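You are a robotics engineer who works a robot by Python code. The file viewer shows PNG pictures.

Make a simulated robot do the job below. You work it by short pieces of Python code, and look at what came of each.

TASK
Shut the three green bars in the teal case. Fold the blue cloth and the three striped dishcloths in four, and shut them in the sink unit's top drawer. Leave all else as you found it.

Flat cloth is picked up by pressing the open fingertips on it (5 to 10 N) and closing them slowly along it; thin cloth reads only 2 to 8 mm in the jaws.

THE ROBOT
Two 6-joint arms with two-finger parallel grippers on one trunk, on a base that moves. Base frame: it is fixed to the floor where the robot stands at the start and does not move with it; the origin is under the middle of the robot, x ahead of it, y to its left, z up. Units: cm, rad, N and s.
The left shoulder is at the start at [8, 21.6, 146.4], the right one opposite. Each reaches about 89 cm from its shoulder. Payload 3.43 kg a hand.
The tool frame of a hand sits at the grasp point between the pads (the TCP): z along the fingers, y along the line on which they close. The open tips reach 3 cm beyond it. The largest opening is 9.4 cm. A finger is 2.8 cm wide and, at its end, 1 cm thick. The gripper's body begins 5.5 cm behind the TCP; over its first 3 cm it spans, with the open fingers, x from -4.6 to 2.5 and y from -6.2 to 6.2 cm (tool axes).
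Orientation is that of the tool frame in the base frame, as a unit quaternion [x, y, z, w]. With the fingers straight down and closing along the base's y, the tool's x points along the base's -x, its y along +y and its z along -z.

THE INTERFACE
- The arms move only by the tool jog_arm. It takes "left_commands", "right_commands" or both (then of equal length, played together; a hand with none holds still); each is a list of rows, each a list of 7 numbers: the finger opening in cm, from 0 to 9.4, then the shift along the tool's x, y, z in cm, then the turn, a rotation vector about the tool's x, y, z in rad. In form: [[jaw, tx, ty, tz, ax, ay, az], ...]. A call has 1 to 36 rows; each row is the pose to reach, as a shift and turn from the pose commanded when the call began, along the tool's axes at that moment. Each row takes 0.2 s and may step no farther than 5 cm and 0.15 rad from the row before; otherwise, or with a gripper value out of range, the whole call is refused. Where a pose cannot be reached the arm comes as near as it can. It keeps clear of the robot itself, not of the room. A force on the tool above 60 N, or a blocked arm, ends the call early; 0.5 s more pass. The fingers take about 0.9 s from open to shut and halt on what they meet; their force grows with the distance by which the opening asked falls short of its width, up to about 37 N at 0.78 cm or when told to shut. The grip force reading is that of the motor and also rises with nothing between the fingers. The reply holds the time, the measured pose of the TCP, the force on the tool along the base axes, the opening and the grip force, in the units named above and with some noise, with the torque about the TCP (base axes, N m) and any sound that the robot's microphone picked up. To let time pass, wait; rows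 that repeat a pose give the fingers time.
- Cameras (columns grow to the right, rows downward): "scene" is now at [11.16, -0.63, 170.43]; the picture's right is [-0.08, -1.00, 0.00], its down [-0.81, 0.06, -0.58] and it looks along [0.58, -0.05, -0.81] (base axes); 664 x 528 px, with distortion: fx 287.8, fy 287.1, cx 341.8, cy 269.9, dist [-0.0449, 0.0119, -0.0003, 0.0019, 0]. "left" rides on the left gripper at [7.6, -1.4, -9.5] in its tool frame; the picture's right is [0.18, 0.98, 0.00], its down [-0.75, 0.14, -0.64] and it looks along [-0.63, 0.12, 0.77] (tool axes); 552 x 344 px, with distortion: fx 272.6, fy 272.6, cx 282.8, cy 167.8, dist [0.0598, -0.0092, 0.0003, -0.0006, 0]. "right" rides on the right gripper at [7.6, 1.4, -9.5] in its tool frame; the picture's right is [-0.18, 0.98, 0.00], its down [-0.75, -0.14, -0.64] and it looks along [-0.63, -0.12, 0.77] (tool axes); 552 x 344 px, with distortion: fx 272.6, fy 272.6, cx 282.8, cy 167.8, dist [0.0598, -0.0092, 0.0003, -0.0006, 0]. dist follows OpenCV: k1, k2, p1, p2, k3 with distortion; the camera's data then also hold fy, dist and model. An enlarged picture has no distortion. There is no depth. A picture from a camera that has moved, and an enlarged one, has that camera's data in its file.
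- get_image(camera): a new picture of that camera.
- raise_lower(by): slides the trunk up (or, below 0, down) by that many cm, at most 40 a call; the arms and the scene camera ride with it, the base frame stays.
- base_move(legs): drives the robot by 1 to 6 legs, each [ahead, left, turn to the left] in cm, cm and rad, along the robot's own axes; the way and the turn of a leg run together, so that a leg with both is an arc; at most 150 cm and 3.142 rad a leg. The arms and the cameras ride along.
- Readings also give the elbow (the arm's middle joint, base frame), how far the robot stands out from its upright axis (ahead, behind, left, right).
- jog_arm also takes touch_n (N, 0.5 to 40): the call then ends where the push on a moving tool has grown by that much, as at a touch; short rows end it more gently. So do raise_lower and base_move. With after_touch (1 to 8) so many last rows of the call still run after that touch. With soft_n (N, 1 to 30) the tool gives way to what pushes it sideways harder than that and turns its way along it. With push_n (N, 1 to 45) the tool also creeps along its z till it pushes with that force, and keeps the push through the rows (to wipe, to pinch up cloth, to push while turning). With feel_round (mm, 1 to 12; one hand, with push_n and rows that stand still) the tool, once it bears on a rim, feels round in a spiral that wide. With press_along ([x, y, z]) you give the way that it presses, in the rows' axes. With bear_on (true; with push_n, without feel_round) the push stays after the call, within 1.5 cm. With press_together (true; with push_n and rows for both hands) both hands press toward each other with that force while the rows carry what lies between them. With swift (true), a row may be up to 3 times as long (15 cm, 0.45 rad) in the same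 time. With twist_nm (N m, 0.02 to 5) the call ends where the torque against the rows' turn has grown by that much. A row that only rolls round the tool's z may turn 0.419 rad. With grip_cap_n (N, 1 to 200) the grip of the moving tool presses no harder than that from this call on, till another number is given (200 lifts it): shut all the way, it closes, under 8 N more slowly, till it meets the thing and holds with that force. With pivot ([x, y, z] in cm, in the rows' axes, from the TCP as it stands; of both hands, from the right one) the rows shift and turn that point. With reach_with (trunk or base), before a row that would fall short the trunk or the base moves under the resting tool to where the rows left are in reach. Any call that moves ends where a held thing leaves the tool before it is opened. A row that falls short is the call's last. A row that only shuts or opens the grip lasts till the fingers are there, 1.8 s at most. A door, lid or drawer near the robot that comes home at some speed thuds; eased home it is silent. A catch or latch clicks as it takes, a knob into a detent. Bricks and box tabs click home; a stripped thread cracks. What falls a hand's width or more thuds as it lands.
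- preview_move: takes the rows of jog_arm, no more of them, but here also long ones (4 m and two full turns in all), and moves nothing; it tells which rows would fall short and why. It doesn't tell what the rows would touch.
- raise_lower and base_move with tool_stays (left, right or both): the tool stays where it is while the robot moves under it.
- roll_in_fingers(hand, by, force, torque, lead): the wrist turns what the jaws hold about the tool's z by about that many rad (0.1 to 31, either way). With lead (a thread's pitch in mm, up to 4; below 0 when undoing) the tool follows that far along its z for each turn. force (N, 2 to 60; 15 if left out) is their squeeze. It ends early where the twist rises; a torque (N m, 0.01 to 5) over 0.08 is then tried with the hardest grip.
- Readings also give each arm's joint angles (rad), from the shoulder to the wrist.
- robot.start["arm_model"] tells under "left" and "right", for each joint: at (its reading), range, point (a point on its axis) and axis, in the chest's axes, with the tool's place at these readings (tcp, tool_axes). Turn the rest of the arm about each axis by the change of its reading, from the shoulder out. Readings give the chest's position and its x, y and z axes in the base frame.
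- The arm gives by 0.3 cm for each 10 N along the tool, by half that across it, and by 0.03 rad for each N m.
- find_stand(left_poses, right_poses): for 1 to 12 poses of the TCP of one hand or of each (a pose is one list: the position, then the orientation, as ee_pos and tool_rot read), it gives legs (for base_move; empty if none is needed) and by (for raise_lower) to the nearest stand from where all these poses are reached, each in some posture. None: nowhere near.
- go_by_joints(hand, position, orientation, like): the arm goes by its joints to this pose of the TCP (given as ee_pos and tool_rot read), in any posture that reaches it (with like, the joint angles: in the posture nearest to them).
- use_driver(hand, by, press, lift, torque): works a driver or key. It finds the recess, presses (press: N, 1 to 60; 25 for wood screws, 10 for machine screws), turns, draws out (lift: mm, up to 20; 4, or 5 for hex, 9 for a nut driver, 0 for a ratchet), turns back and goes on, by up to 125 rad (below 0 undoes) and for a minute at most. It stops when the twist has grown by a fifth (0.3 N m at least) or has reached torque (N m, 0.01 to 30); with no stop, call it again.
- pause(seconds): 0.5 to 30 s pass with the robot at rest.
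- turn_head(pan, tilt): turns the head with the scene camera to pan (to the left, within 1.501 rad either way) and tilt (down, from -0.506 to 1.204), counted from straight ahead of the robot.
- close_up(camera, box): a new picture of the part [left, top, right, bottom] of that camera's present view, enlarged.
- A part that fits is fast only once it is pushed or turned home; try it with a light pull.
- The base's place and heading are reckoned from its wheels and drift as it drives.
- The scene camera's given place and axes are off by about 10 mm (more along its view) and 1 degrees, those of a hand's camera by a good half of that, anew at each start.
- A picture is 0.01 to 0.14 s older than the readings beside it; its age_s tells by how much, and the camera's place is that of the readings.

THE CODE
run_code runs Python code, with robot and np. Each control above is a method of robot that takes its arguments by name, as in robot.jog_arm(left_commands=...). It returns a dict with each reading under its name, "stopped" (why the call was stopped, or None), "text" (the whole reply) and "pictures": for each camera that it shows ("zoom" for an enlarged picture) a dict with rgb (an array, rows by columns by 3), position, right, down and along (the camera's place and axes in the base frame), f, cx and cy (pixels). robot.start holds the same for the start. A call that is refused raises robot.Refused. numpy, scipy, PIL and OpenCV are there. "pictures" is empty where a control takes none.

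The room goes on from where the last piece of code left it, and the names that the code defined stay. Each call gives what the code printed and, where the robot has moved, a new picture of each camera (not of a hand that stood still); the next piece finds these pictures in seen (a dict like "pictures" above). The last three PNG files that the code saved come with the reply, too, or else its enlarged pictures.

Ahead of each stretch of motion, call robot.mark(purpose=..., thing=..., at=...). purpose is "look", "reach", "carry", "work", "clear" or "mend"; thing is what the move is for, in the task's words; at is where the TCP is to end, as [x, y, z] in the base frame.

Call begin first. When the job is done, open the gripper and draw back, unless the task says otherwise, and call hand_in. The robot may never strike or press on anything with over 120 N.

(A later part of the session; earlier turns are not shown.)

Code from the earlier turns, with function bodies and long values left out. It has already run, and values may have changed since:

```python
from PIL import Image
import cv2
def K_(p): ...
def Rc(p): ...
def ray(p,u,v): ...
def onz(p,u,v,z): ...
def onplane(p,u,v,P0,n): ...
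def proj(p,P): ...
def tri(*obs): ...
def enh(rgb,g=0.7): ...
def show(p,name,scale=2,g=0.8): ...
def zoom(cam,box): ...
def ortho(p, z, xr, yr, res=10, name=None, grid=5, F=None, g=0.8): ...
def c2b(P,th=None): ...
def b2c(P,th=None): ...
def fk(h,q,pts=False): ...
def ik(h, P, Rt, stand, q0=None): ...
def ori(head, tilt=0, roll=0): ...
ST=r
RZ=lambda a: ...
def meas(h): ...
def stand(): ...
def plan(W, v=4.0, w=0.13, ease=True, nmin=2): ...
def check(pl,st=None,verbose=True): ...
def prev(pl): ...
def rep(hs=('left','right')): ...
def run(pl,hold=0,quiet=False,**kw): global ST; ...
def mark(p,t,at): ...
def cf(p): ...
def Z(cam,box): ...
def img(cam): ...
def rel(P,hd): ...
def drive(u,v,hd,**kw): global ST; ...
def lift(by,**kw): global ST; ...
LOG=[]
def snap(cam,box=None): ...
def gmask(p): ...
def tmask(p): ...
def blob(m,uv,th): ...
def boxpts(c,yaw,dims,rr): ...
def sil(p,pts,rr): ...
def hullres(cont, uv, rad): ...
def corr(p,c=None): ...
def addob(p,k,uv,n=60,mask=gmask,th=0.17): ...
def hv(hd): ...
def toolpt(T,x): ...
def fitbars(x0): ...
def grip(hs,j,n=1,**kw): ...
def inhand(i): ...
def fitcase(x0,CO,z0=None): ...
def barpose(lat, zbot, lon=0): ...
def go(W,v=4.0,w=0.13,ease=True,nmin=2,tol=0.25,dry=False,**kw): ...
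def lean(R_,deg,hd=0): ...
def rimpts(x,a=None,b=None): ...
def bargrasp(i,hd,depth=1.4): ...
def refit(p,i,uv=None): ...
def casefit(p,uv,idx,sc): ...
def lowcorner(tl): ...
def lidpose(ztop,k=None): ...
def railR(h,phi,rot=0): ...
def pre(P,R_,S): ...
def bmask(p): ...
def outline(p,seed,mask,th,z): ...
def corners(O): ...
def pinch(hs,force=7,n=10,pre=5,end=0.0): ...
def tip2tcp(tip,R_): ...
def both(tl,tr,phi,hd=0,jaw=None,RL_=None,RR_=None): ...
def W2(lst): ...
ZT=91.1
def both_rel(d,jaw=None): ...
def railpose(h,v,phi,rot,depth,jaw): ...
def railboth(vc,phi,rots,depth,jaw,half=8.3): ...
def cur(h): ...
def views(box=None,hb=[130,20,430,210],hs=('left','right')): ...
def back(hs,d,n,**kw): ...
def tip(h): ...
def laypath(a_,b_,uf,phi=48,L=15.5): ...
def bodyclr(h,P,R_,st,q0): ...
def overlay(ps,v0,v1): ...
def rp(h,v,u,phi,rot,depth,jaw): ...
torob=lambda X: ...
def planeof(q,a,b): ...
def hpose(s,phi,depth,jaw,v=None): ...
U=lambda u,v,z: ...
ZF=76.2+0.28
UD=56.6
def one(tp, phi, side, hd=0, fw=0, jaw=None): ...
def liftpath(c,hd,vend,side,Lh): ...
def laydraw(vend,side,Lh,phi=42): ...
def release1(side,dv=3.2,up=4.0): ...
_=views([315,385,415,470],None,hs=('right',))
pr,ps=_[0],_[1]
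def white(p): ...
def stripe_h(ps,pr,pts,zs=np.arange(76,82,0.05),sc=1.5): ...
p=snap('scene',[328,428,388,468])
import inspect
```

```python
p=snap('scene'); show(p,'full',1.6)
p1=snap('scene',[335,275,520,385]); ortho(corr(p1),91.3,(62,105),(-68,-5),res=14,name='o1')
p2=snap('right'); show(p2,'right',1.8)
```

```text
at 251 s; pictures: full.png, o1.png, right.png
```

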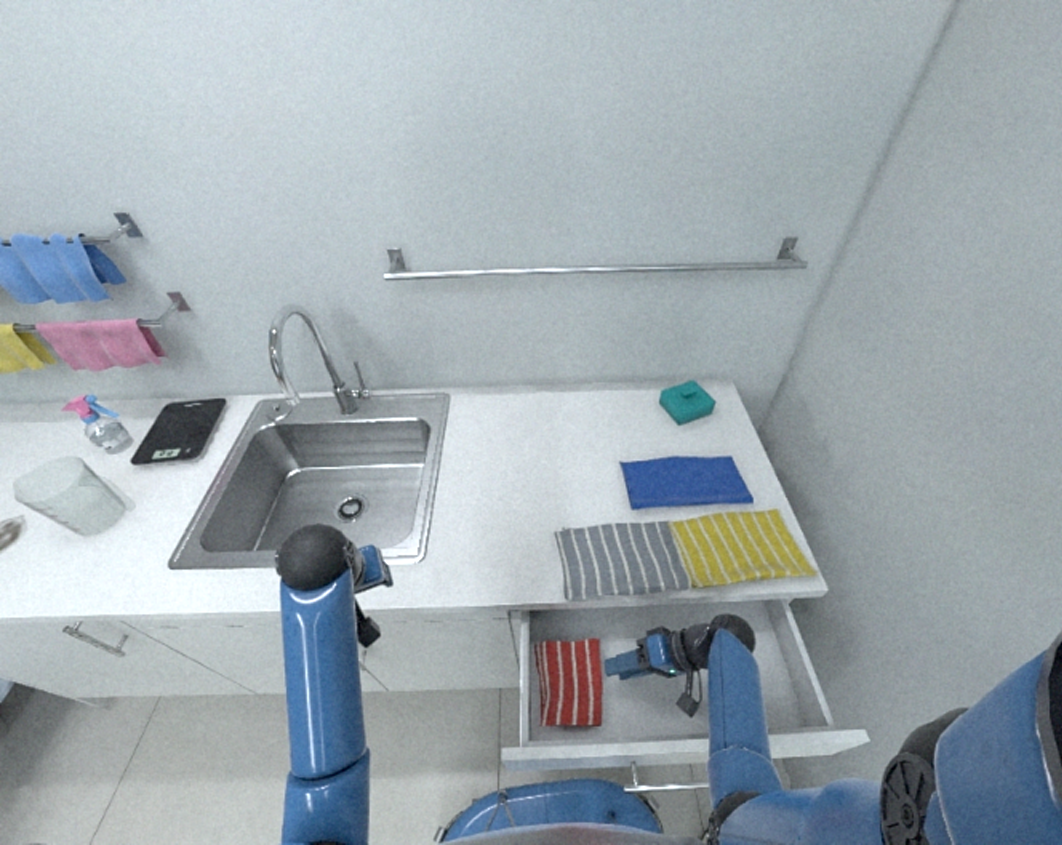

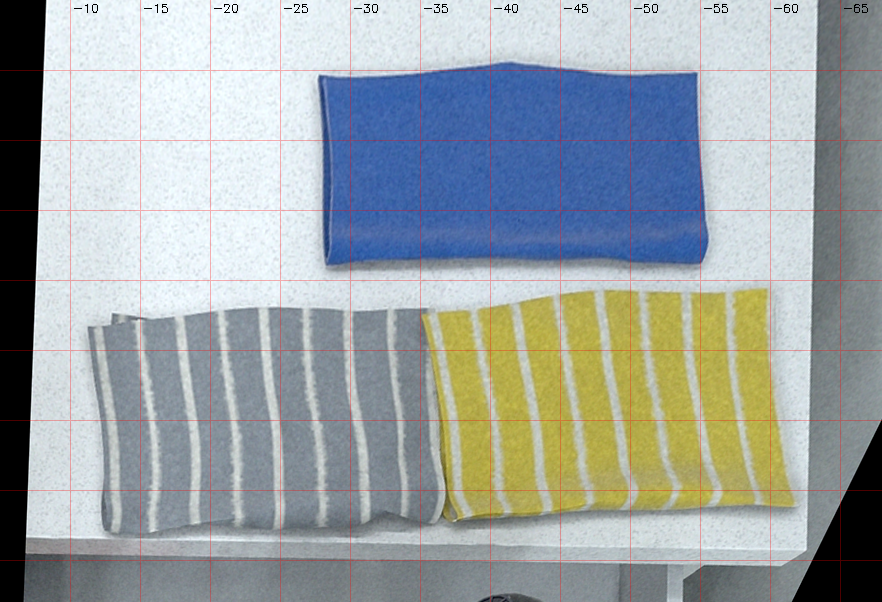

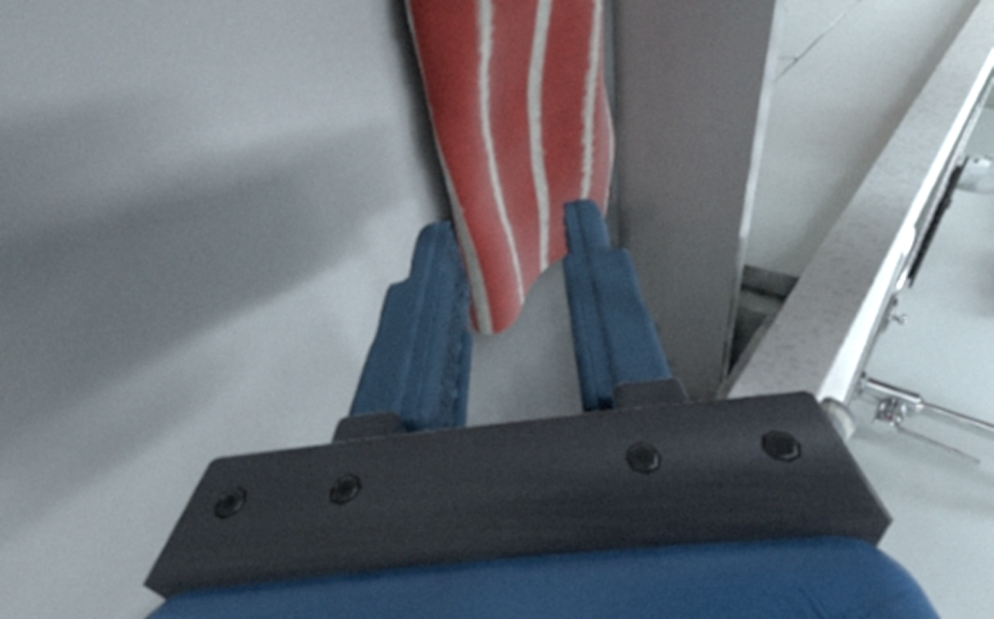

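```python
p=snap('scene',[320,385,400,465]); show(p,'a',1.6)
p2=snap('right',[190,0,370,200]); show(p2,'right',2.0)
p3=snap('left'); show(p3,'left',1.6)
```

```text
at 251 s; pictures: a.png, right.png, left.png
```

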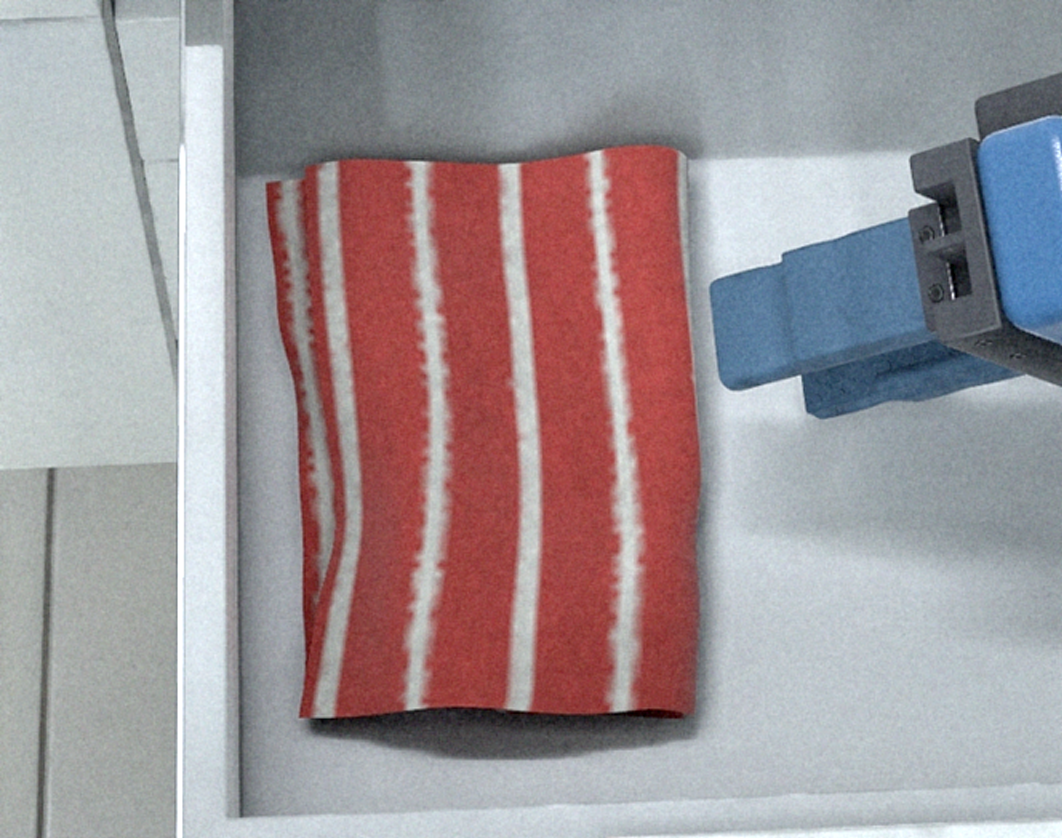

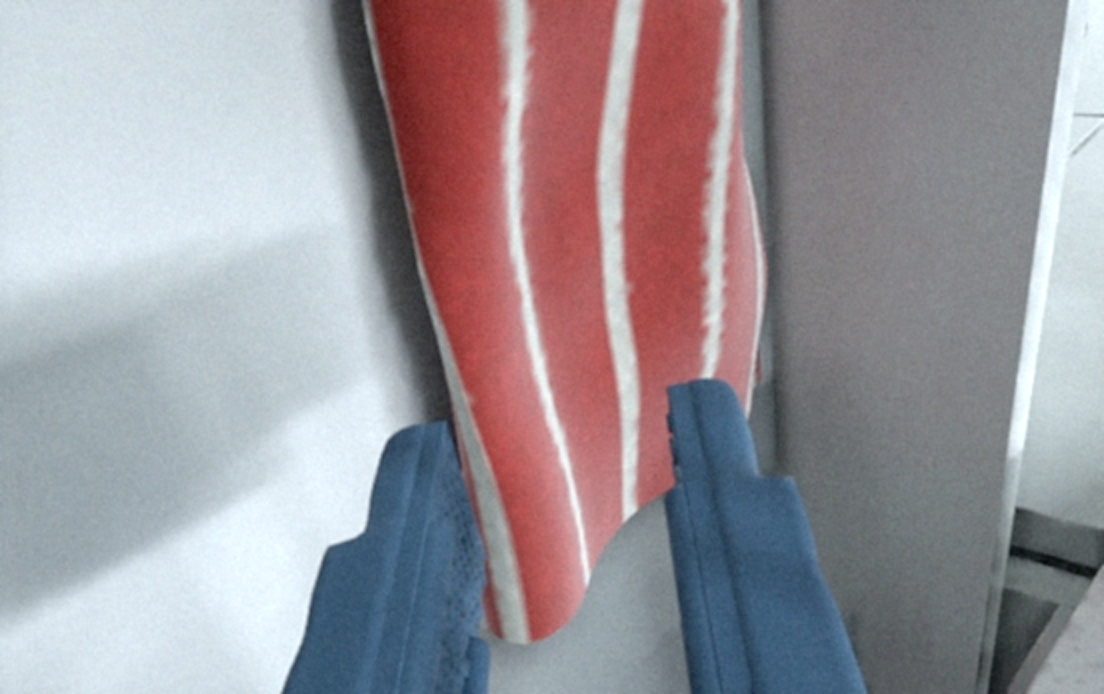

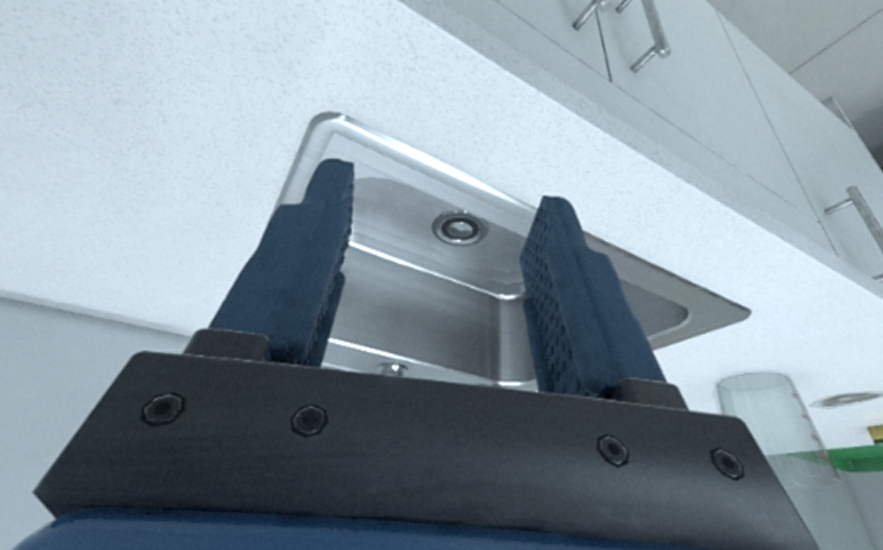

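```python
def tile(ids,name,h=520):
    ims=[enh(LOG[i]['rgb'],0.8) for i in ids]
    ims=[cv2.resize(x,(int(x.shape[1]*h/x.shape[0]),h),interpolation=cv2.INTER_CUBIC) for x in ims]
    Image.fromarray(np.hstack(ims)).save(name+'.png')
tile([135,136],'t1'); tile([138,139],'t2'); tile([140,141],'t3')
```

```text
at 251 s; pictures: t1.png, t2.png, t3.png
```

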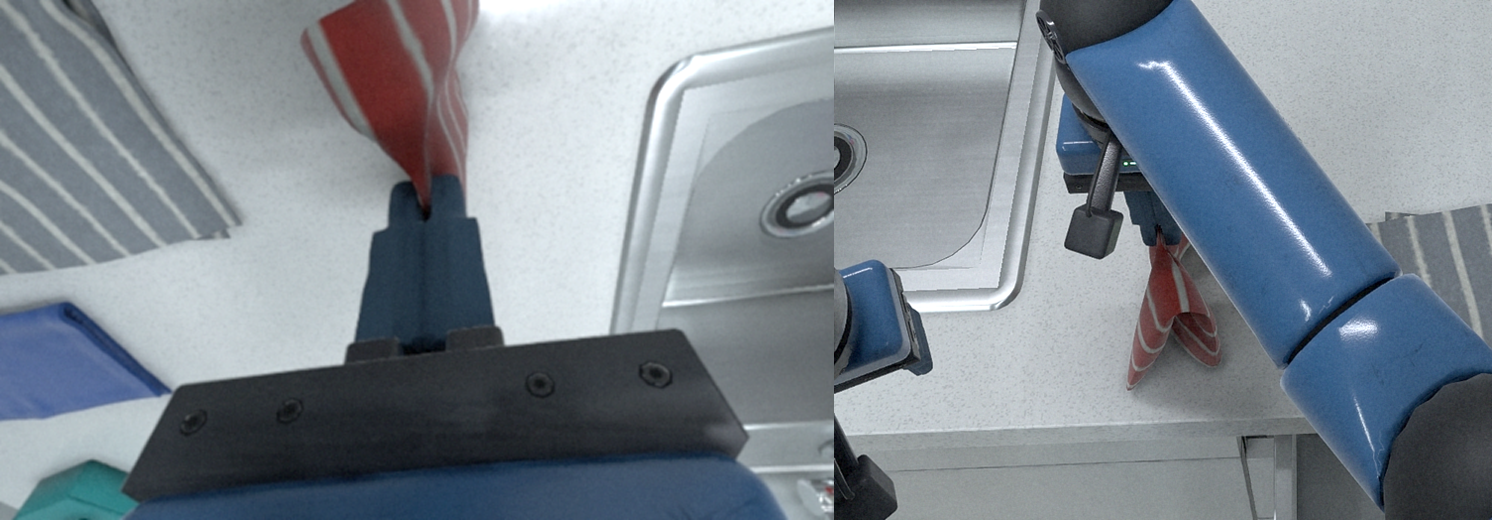

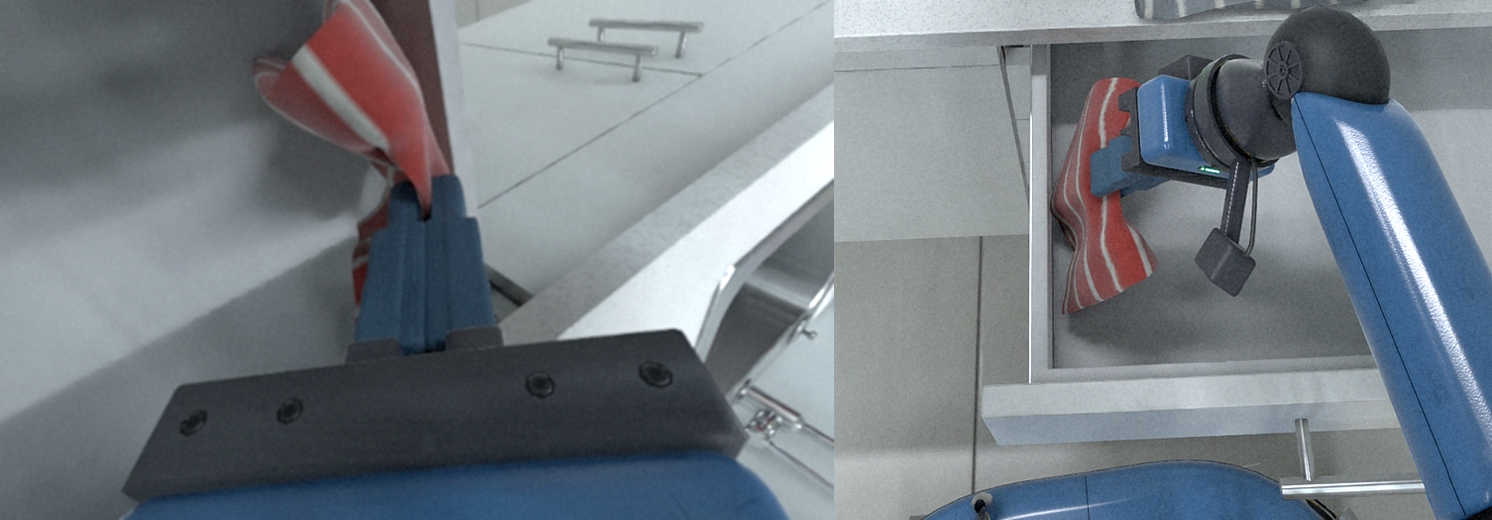

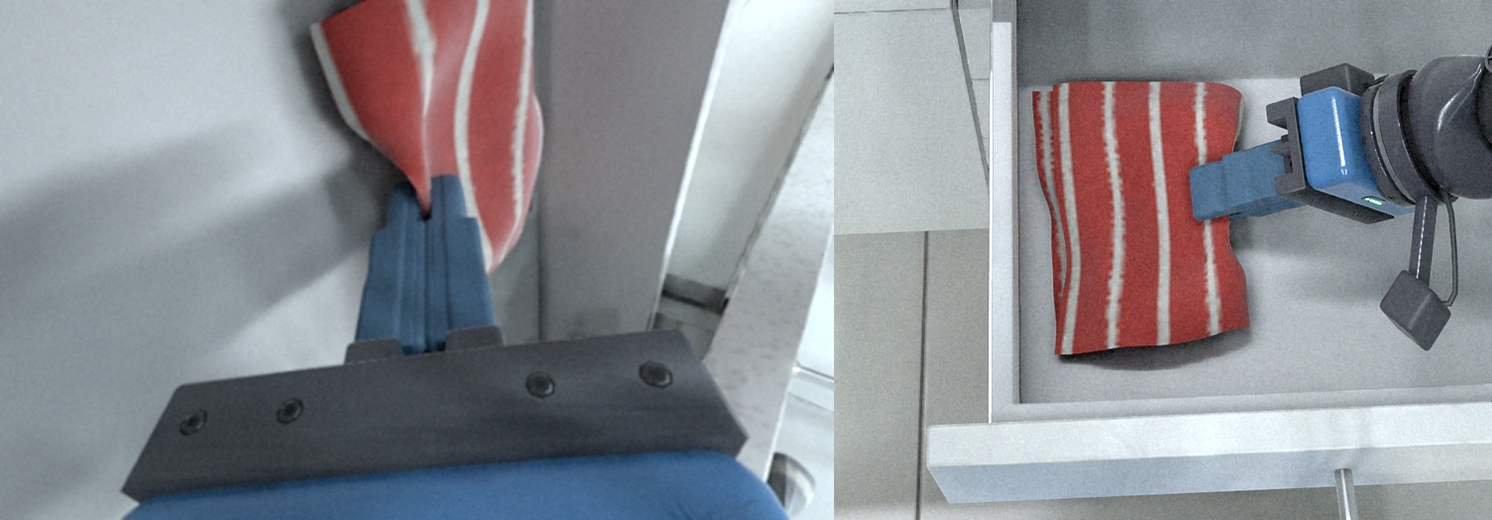

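```python
# gripper plate width from the hand camera (tool frame)
p=LOG[148]; q=corr(p); P,R_=p['tool']
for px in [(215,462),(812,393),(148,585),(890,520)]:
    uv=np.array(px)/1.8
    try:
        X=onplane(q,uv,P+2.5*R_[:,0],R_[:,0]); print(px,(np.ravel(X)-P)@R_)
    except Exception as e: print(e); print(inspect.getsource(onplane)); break
W={'right':[([58,-30,93],lean(lean(ori(0,0),2,0),28,90),5),([66,-41.5,99.6],lean(lean(ori(3,0),4,3),8,93),7),([76.3,-48.4,99.5],ori(5,0),7)]}
go(W,v=3.6,w=0.12,dry=True)
def chain(h,wps,st=None,q=None):
    st=stand() if st is None else st; q=np.array(ST[h+'_joint angles']) if q is None else q
    for P,R_,j in wps:
        q,e,pp=ik(h,P,R_,st,q); print(np.round(P,1),'err %.2f'%e,np.round(q,2))
    return q
chain('right',[([76.3,-48.4,94.2],ori(5,0),0),one([76.3,-48.4,ZT+11],0,-1,5),one([72,-48.6,ZT+12.3],2,-1,2,fw=2),one([62,-49.5,ZT+12],10,-1,-1,fw=5),one([UD,-51,ZT+6],22,-1,-1,fw=1),one([UD,-52,ZF+12.3],30,-1,-1),one([UD,-47,ZF+8],38,-1,-1),one([UD,-42,ZF+3],42,-1,-1),one([UD,-23,ZF+2.2],42,-1,-1)]);
```

```text
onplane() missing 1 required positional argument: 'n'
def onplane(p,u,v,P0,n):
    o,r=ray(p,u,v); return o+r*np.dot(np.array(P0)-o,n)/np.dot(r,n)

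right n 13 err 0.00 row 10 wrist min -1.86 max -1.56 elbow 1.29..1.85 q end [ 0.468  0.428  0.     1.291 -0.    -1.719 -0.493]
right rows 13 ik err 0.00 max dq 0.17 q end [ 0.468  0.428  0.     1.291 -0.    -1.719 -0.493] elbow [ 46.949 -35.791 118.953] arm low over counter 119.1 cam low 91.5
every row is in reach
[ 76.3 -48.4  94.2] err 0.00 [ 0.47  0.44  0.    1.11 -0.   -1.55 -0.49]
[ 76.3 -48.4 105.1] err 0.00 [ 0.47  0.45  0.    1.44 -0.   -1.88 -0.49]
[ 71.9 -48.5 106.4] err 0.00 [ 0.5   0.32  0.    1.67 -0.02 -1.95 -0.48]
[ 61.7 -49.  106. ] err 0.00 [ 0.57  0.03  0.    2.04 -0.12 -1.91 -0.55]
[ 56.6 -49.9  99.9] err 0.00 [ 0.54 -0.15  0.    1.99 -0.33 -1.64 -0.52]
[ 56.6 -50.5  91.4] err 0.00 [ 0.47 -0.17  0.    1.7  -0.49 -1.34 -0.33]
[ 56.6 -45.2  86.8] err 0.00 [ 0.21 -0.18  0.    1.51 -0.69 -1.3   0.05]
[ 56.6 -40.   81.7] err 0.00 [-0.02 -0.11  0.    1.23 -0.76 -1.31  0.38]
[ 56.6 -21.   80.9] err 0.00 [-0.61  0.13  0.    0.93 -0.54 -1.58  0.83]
at 251 s; pictures: scene
```

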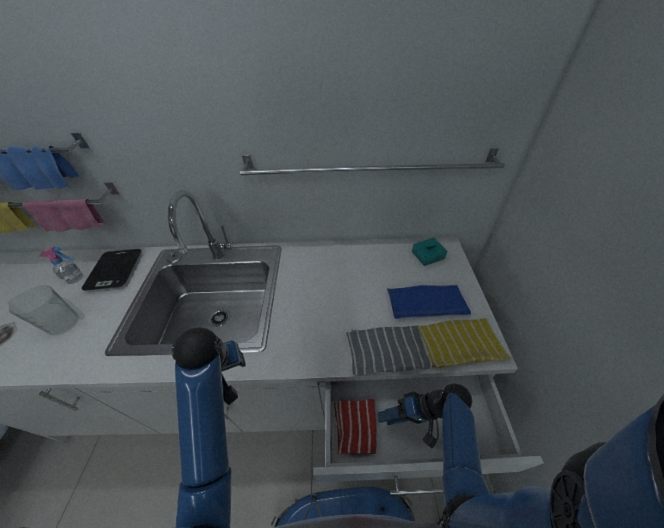

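```python
p=LOG[148]; q=corr(p); P,R_=p['tool']
for px in [(215,462),(812,393),(148,585),(890,520)]:
    X=onplane(q,px[0]/1.8,px[1]/1.8,P+2.5*R_[:,0],R_[:,0]); print(px,(np.ravel(X)-P)@R_)
mark('reach','yellow striped dishcloth',[76.3,-48.4,94.3])
go(W,v=3.6,w=0.12)
p=snap('right'); show(p,'right',1.8); ortho(corr(p),91.2,(64,90),(-66,-30),res=22,name='o1',grid=2)
p=snap('scene',[310,370,545,480]); show(p,'a',1.5)
```

```text
(215, 462) [ 2.5   -4.506 -5.608]
(812, 393) [ 2.5    4.626 -5.589]
(148, 585) [ 2.5   -4.525 -7.386]
(890, 520) [ 2.5    4.596 -7.391]
right P [ 76.193 -48.422  99.8  ] z [-0.    -0.008 -1.   ] F [-0.348 -0.959  1.3  ] open 7.06 grip 0.1 q [ 0.466  0.424  0.     1.307 -0.007 -1.73  -0.49 ]
stand [ 20.692  -7.468   0.062 150.36 ] stopped: None t 254.2 []
at 254 s; pictures: scene, right, right.png, o1.png, a.png
```

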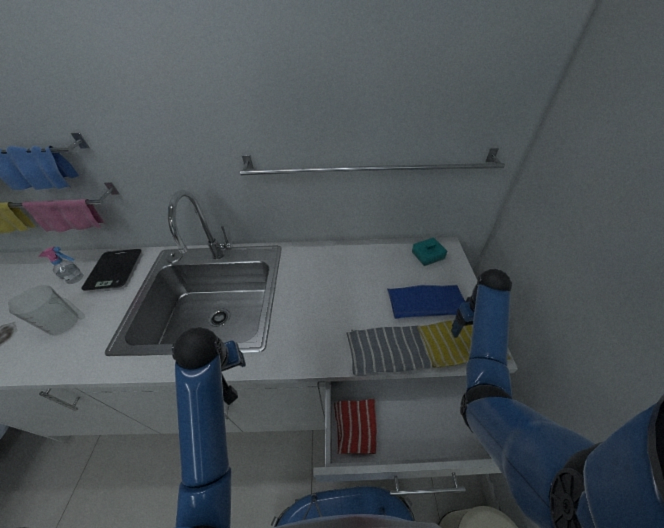

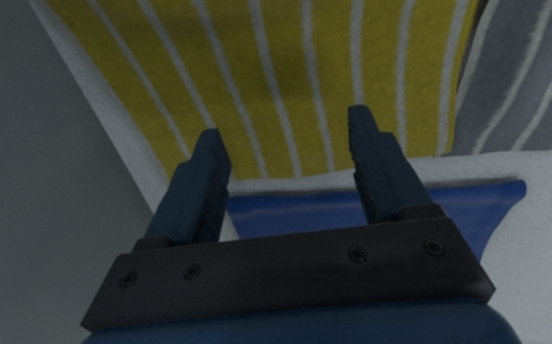

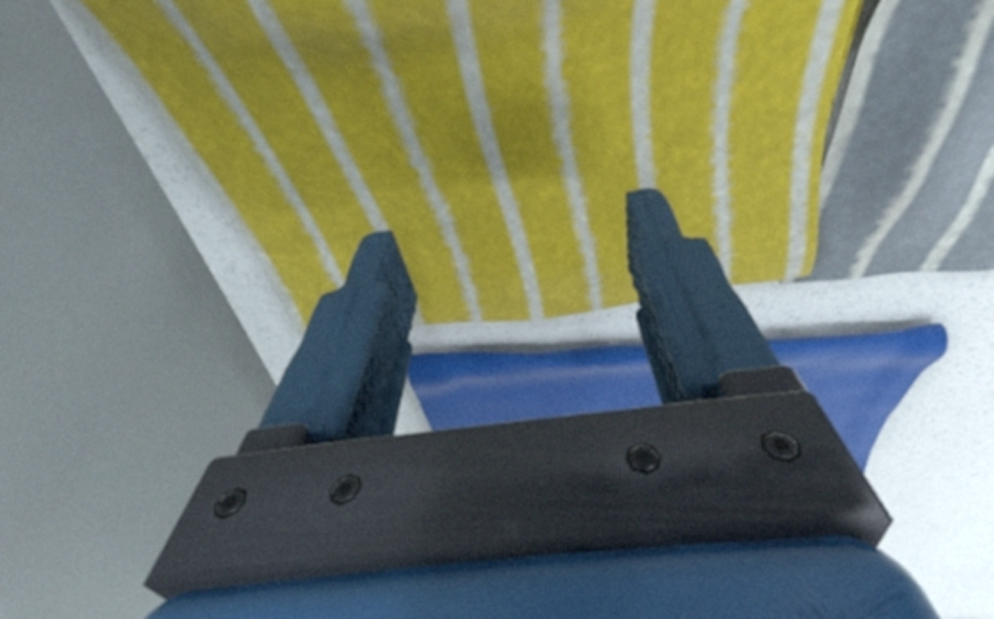

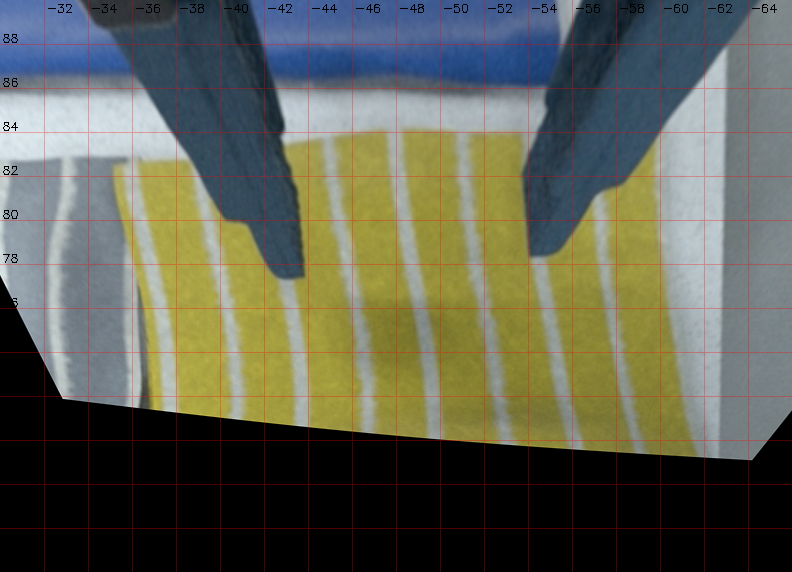

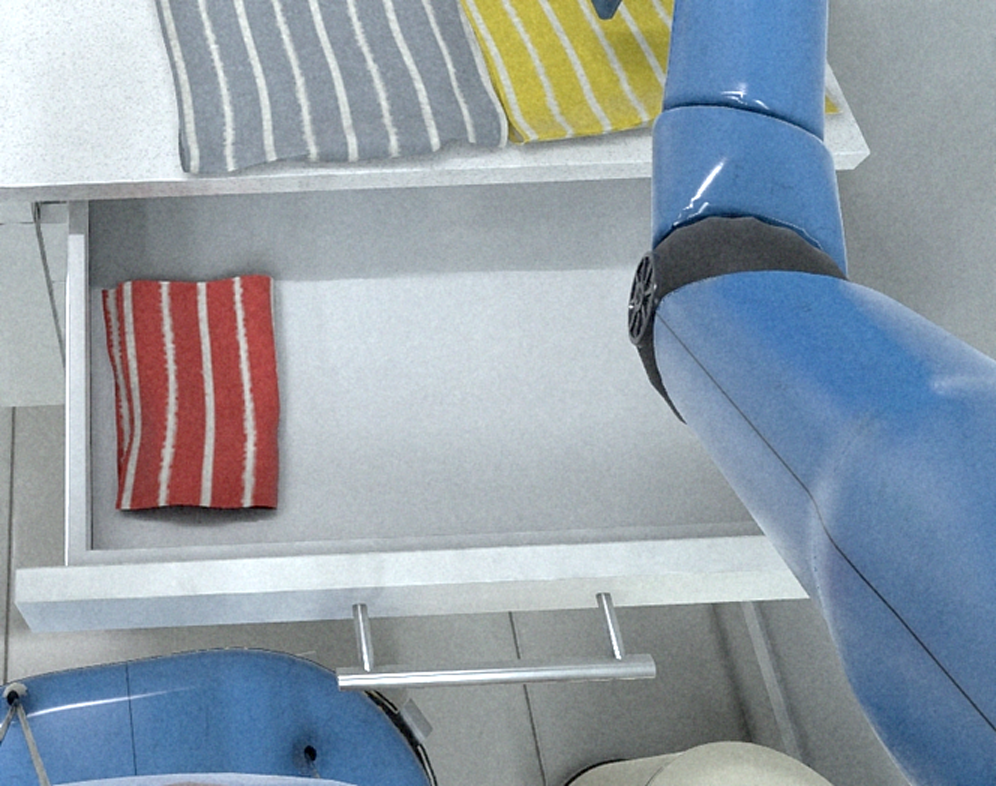

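```python
ortho(corr(LOG[131]),91.3,(62,90),(-16,20),res=24,name='o1',grid=2)
show(LOG[133],'a',1.5)
```

```text
at 254 s; pictures: o1.png, a.png
```

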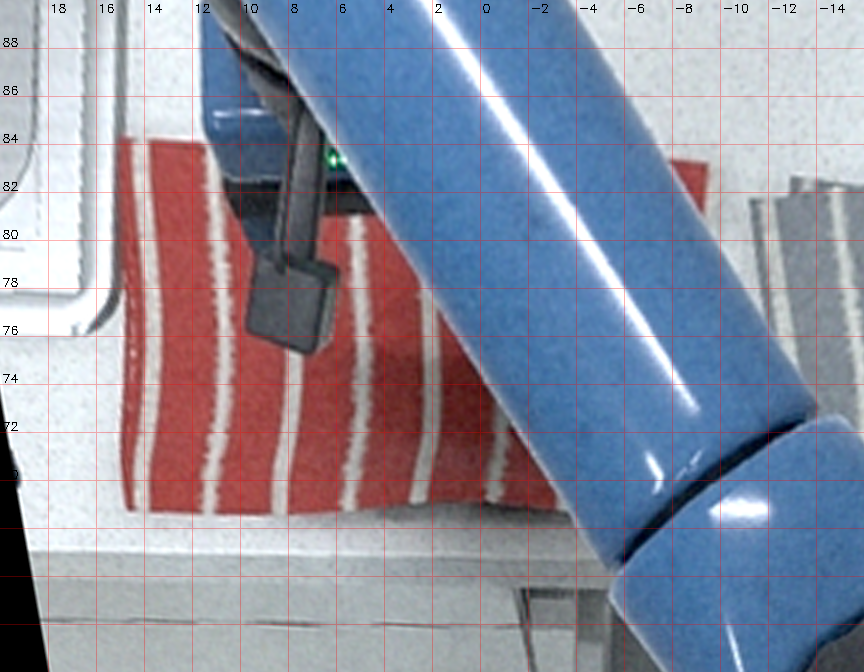

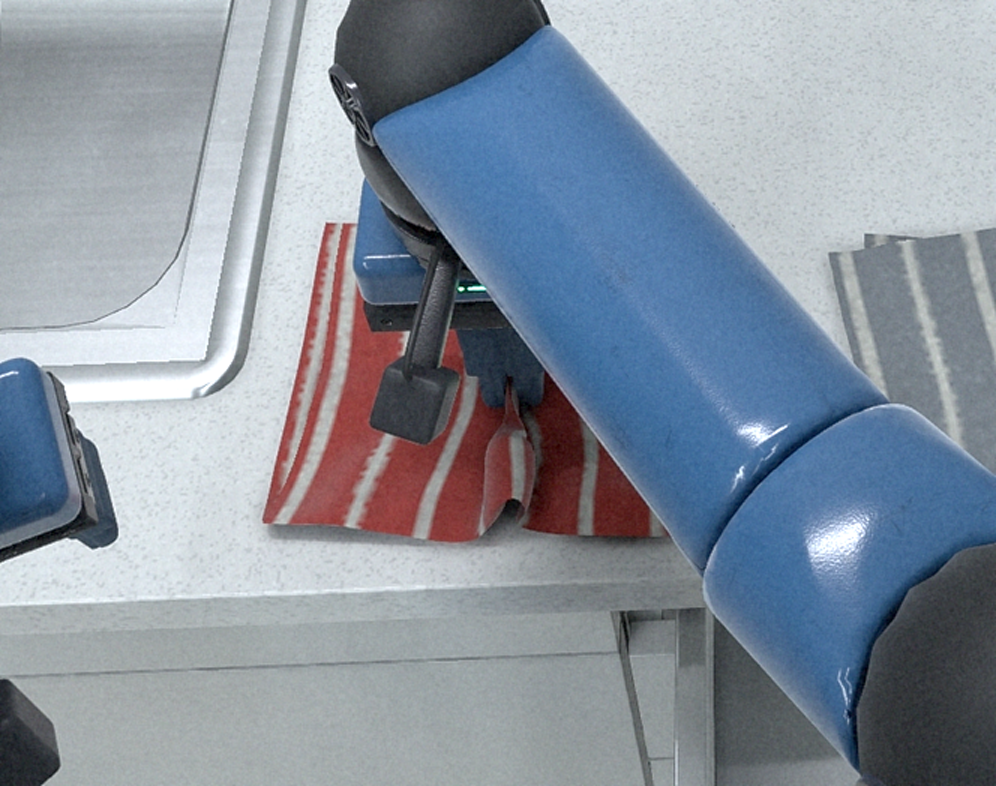

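```python
go({'right':[([76.2,-48.45,94.65],ori(5,0),7)]},v=1.6)
mark('work','yellow striped dishcloth',[76.2,-48.45,94.2])
pinch(['right'],force=10,n=5,pre=4)
p=snap('right'); show(p,'right',1.8)
p=snap('scene',[400,290,540,390]); show(p,'a',1.5)
```

```text
right P [ 76.197 -48.464  94.63 ] z [ 0.002 -0.    -1.   ] F [-3.626 -0.561  0.7  ] open 7.06 grip 0.1 q [ 0.469  0.431  0.     1.134  0.002 -1.566 -0.494]
stand [ 20.732  -7.474   0.062 150.36 ] stopped: None t 255.3 []
right P [ 76.306 -48.48   94.21 ] z [ 0.006 -0.002 -1.   ] F [-1.126  0.576  9.9  ] open 0.64 grip 10.1 q [ 0.469  0.44   0.     1.105  0.002 -1.541 -0.499]
stand [ 20.574  -7.379   0.062 150.37 ] stopped: None t 263.9 []
at 264 s; pictures: scene, right, right.png, a.png
```

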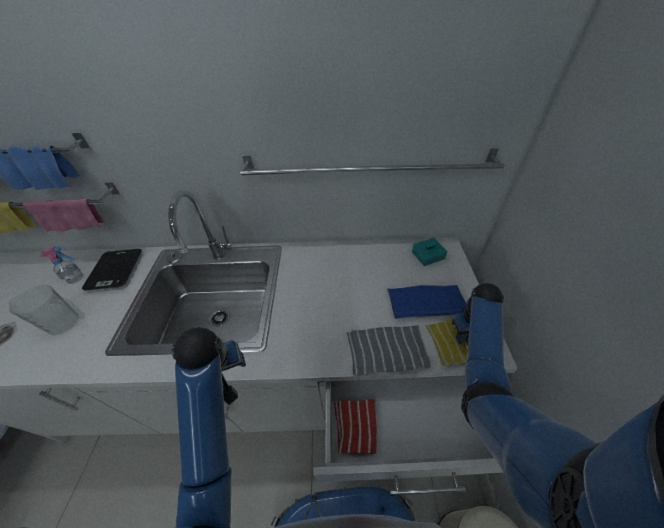

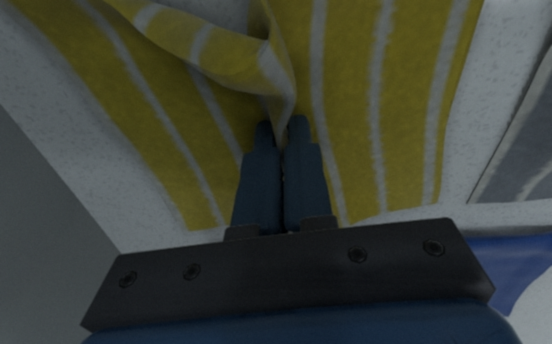

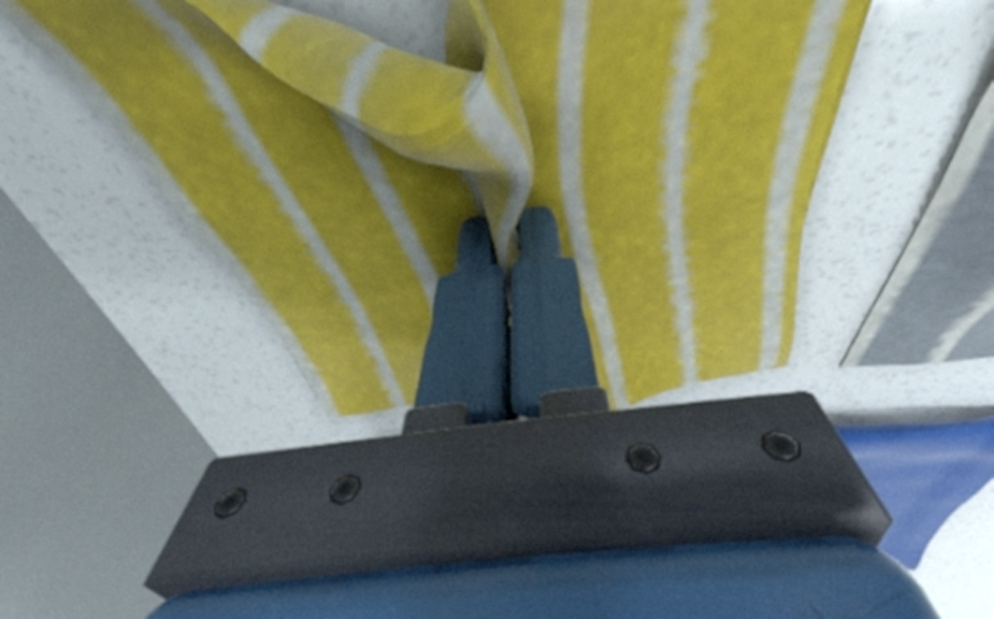

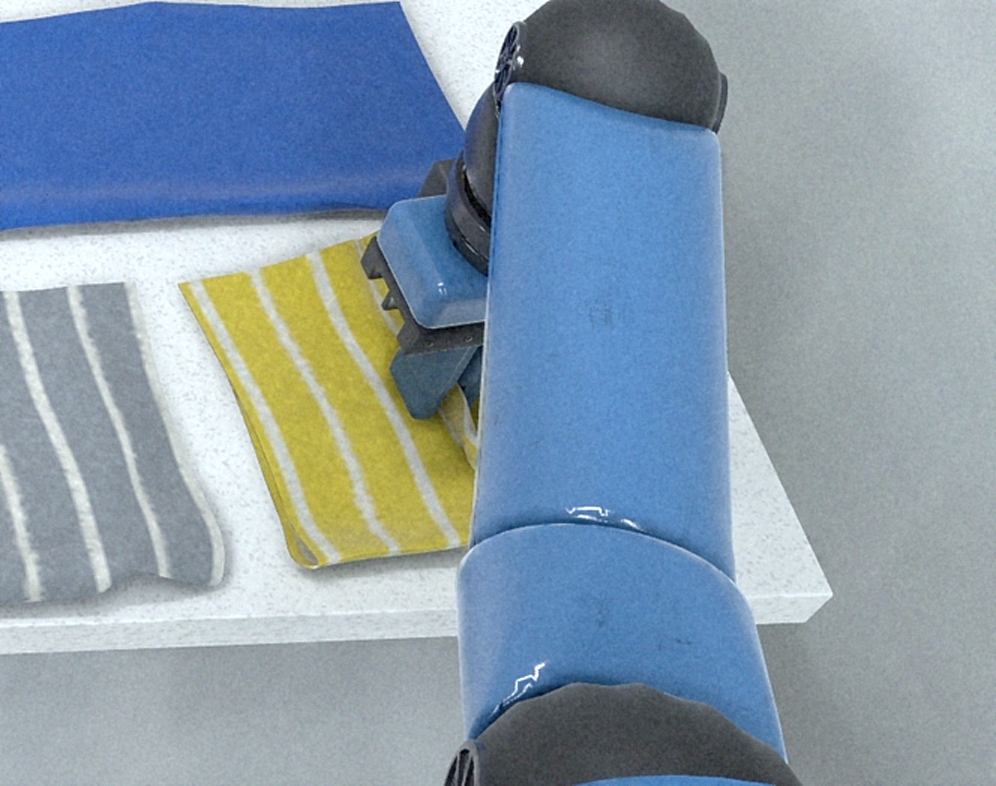

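```python
mark('work','yellow striped dishcloth',[75.5,-48.5,ZT+15])
go({'right':[one([76.25,-48.45,ZT+7],0,-1,5),one([75.5,-48.5,ZT+12],0,-1,4,fw=1)]},v=2.0)
p=snap('right'); show(p,'right',1.8)
p=snap('scene',[400,270,540,380]); show(p,'a',1.5)
```

```text
right P [ 75.404 -48.555 105.54 ] z [ 0.008  0.006 -1.   ] F [-2.083 -0.391 -0.2  ] open 0.64 grip 10.1 q [ 0.482  0.424  0.     1.491  0.01  -1.908 -0.487]
stand [ 20.758  -7.498   0.062 150.36 ] stopped: None t 265.8 []
at 266 s; pictures: scene, right, right.png, a.png
```

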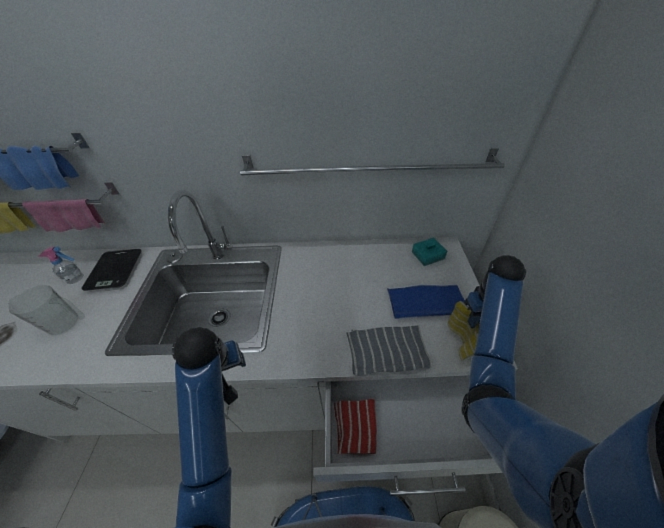

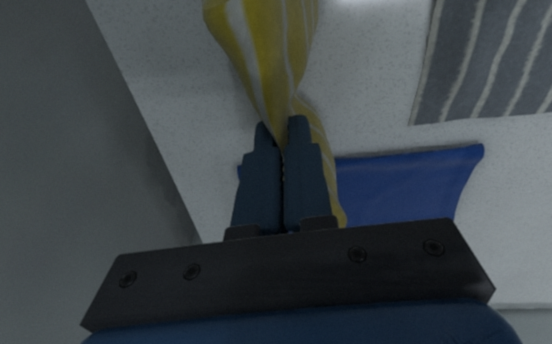

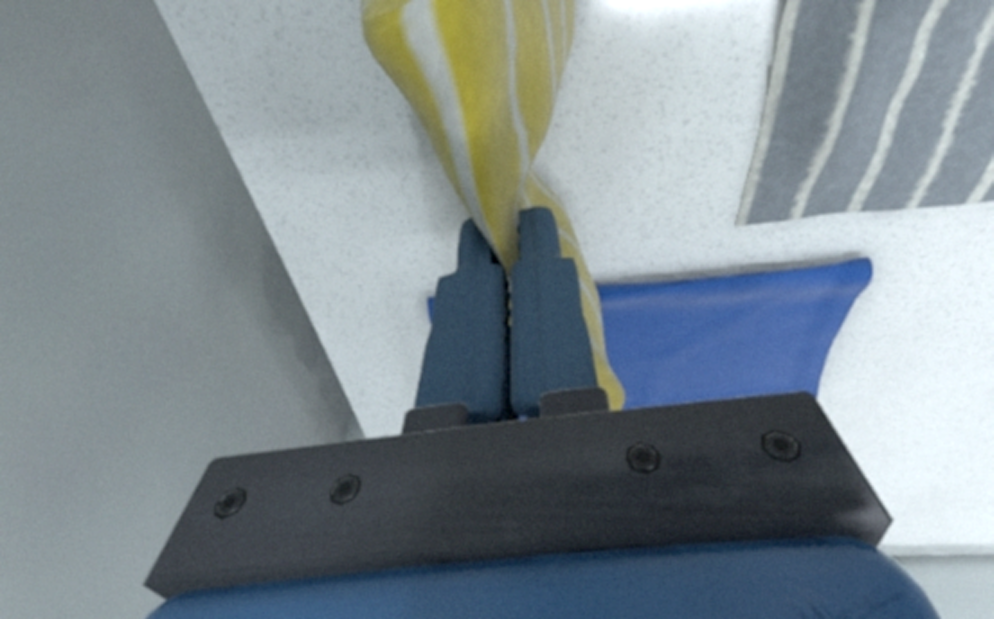

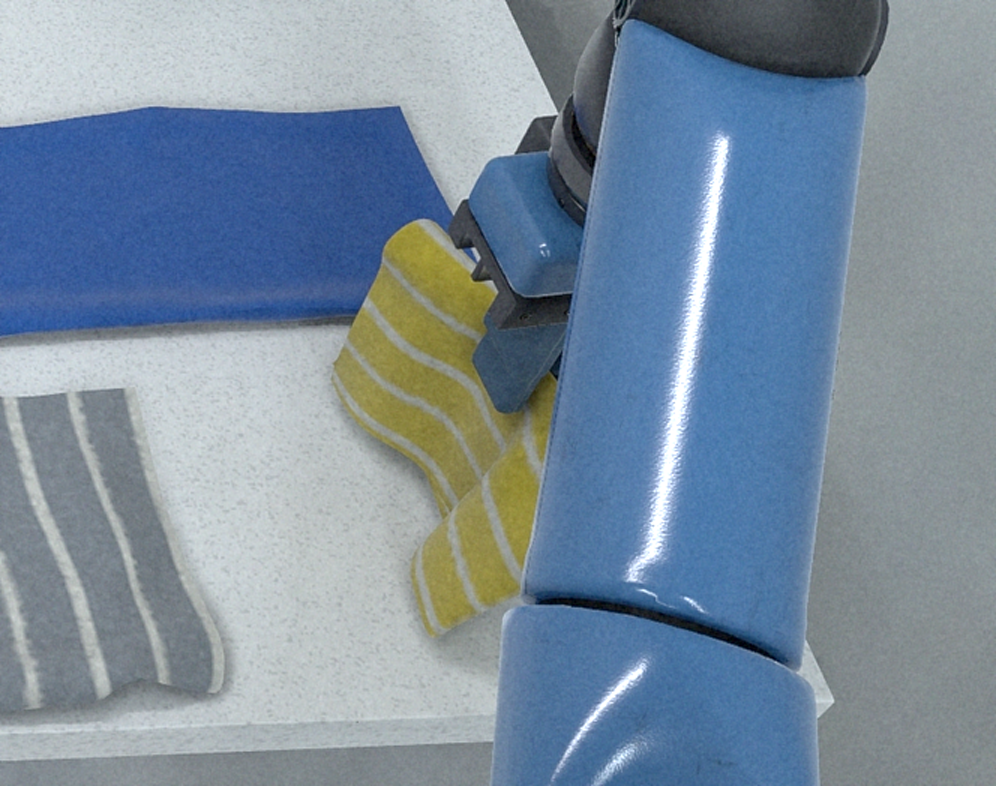

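```python
W={'right':[one([71,-48.8,ZT+12.5],3,-1,2,fw=3),one([62,-49.5,ZT+12],11,-1,-1,fw=5),one([UD,-50.4,ZT+6],25,-1,-1,fw=1),one([UD,-51,ZF+12.6],38,-1,-1)]}
go(W,v=2.6,w=0.1,dry=True)
mark('carry','yellow striped dishcloth',W['right'][-1][0])
go(W,v=2.6,w=0.1)
p=snap('right'); show(p,'right',1.8)
p=snap('scene',[410,360,540,470]); show(p,'a',1.5)
```

```text
right n 14 err 0.00 row 1 wrist min -1.95 max -1.33 elbow 1.52..2.08 q end [ 0.352 -0.193  0.     1.675 -0.656 -1.334 -0.162]
right rows 14 ik err 0.00 max dq 0.12 q end [ 0.352 -0.193  0.     1.675 -0.656 -1.334 -0.162] elbow [ 26.864 -27.579 114.097] arm low over counter 123.2 cam low 98.9
every row is in reach
right P [ 56.696 -49.057  91.28 ] z [-0.011 -0.614 -0.789] F [-2.555  0.49  -1.2  ] open 0.64 grip 9.8 q [ 0.349 -0.19   0.     1.669 -0.656 -1.332 -0.154]
stand [ 20.72   -7.482   0.062 150.36 ] stopped: None t 270.4 []
at 271 s; pictures: scene, right, right.png, a.png
```

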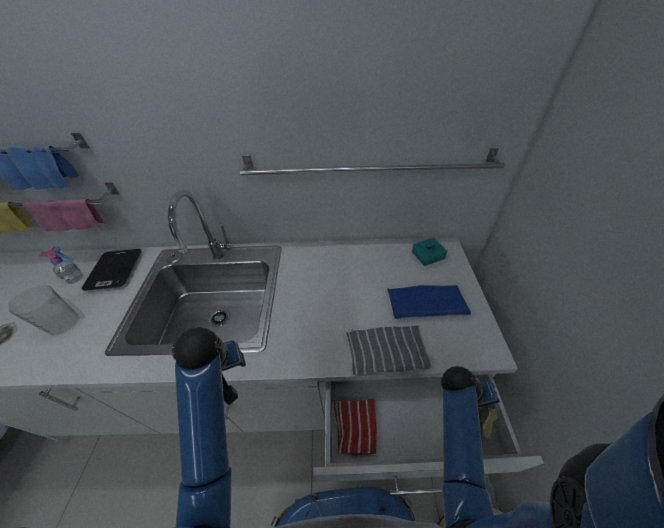

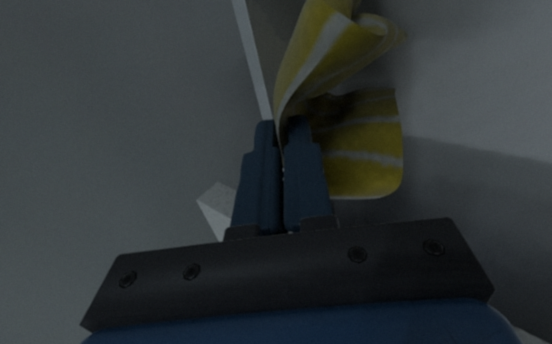

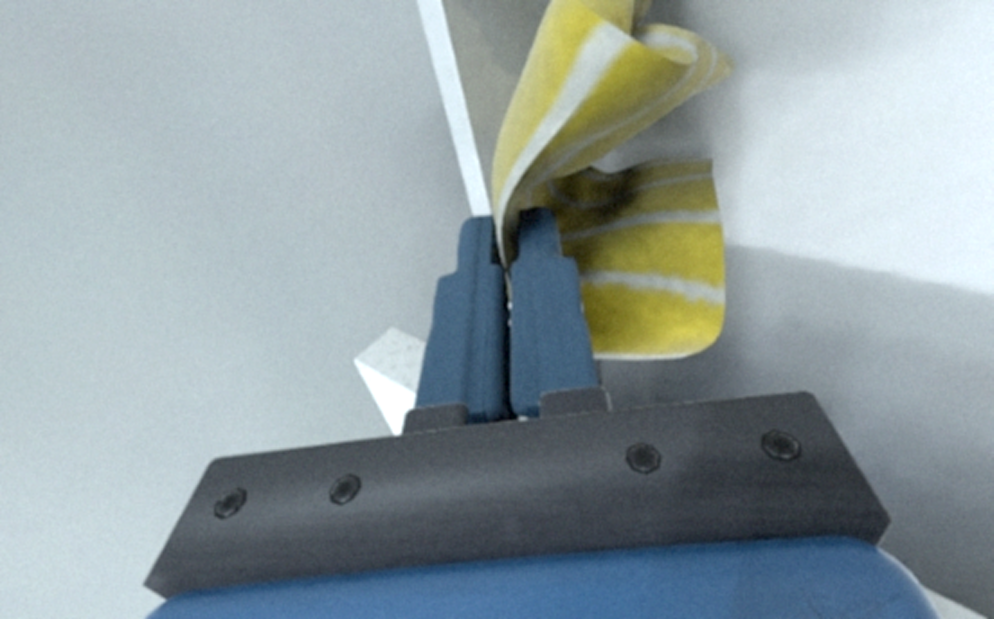

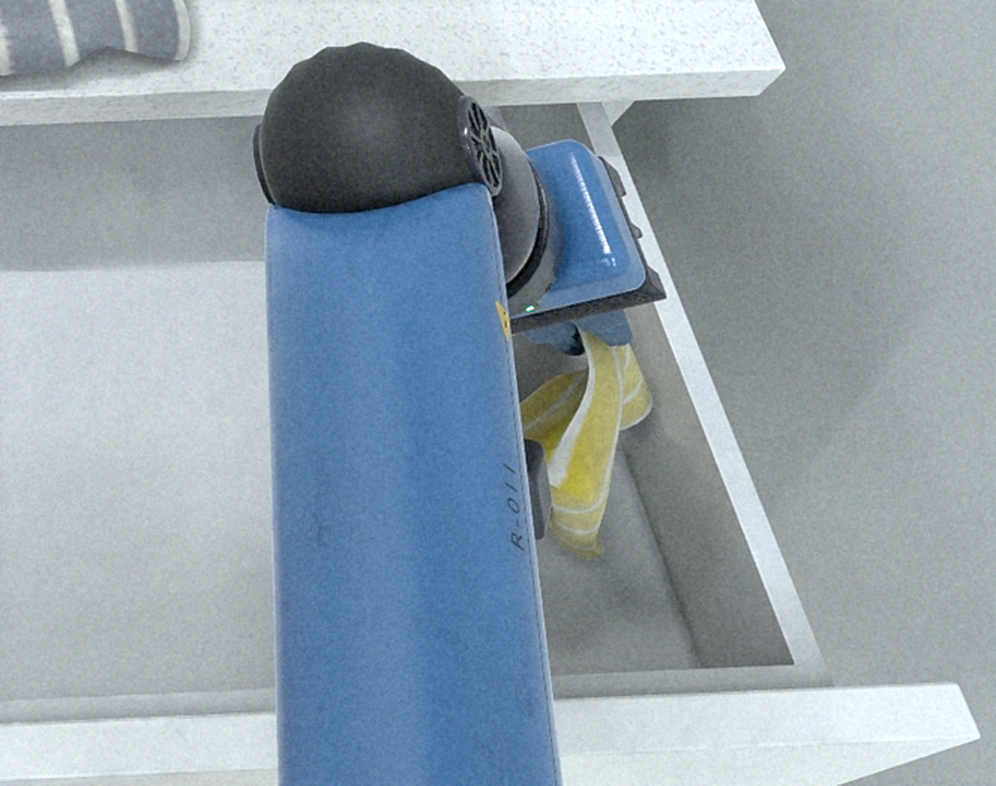

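```python
W={'right':[one([UD,-49.5,ZF+10.6],40,-1,-1),one([UD,-44,ZF+8.0],42,-1,-1),one([UD,-37,ZF+5.0],43,-1,-1)]}
mark('work','yellow striped dishcloth',one([UD,-23,ZF+2.2],43,-1,-1)[0])
go(W,v=1.6)
p=snap('right'); show(p,'right',1.8)
p=snap('scene',[390,365,520,470]); show(p,'a',1.5)
```

```text
right P [ 56.659 -34.941  83.68 ] z [-0.01  -0.679 -0.734] F [-1.702 -0.55  -0.7  ] open 0.64 grip 10.0 q [-0.211 -0.11   0.     1.3   -0.714 -1.477  0.471]
stand [ 20.71   -7.481   0.062 150.36 ] stopped: None t 274.2 []
at 274 s; pictures: scene, right, right.png, a.png
```

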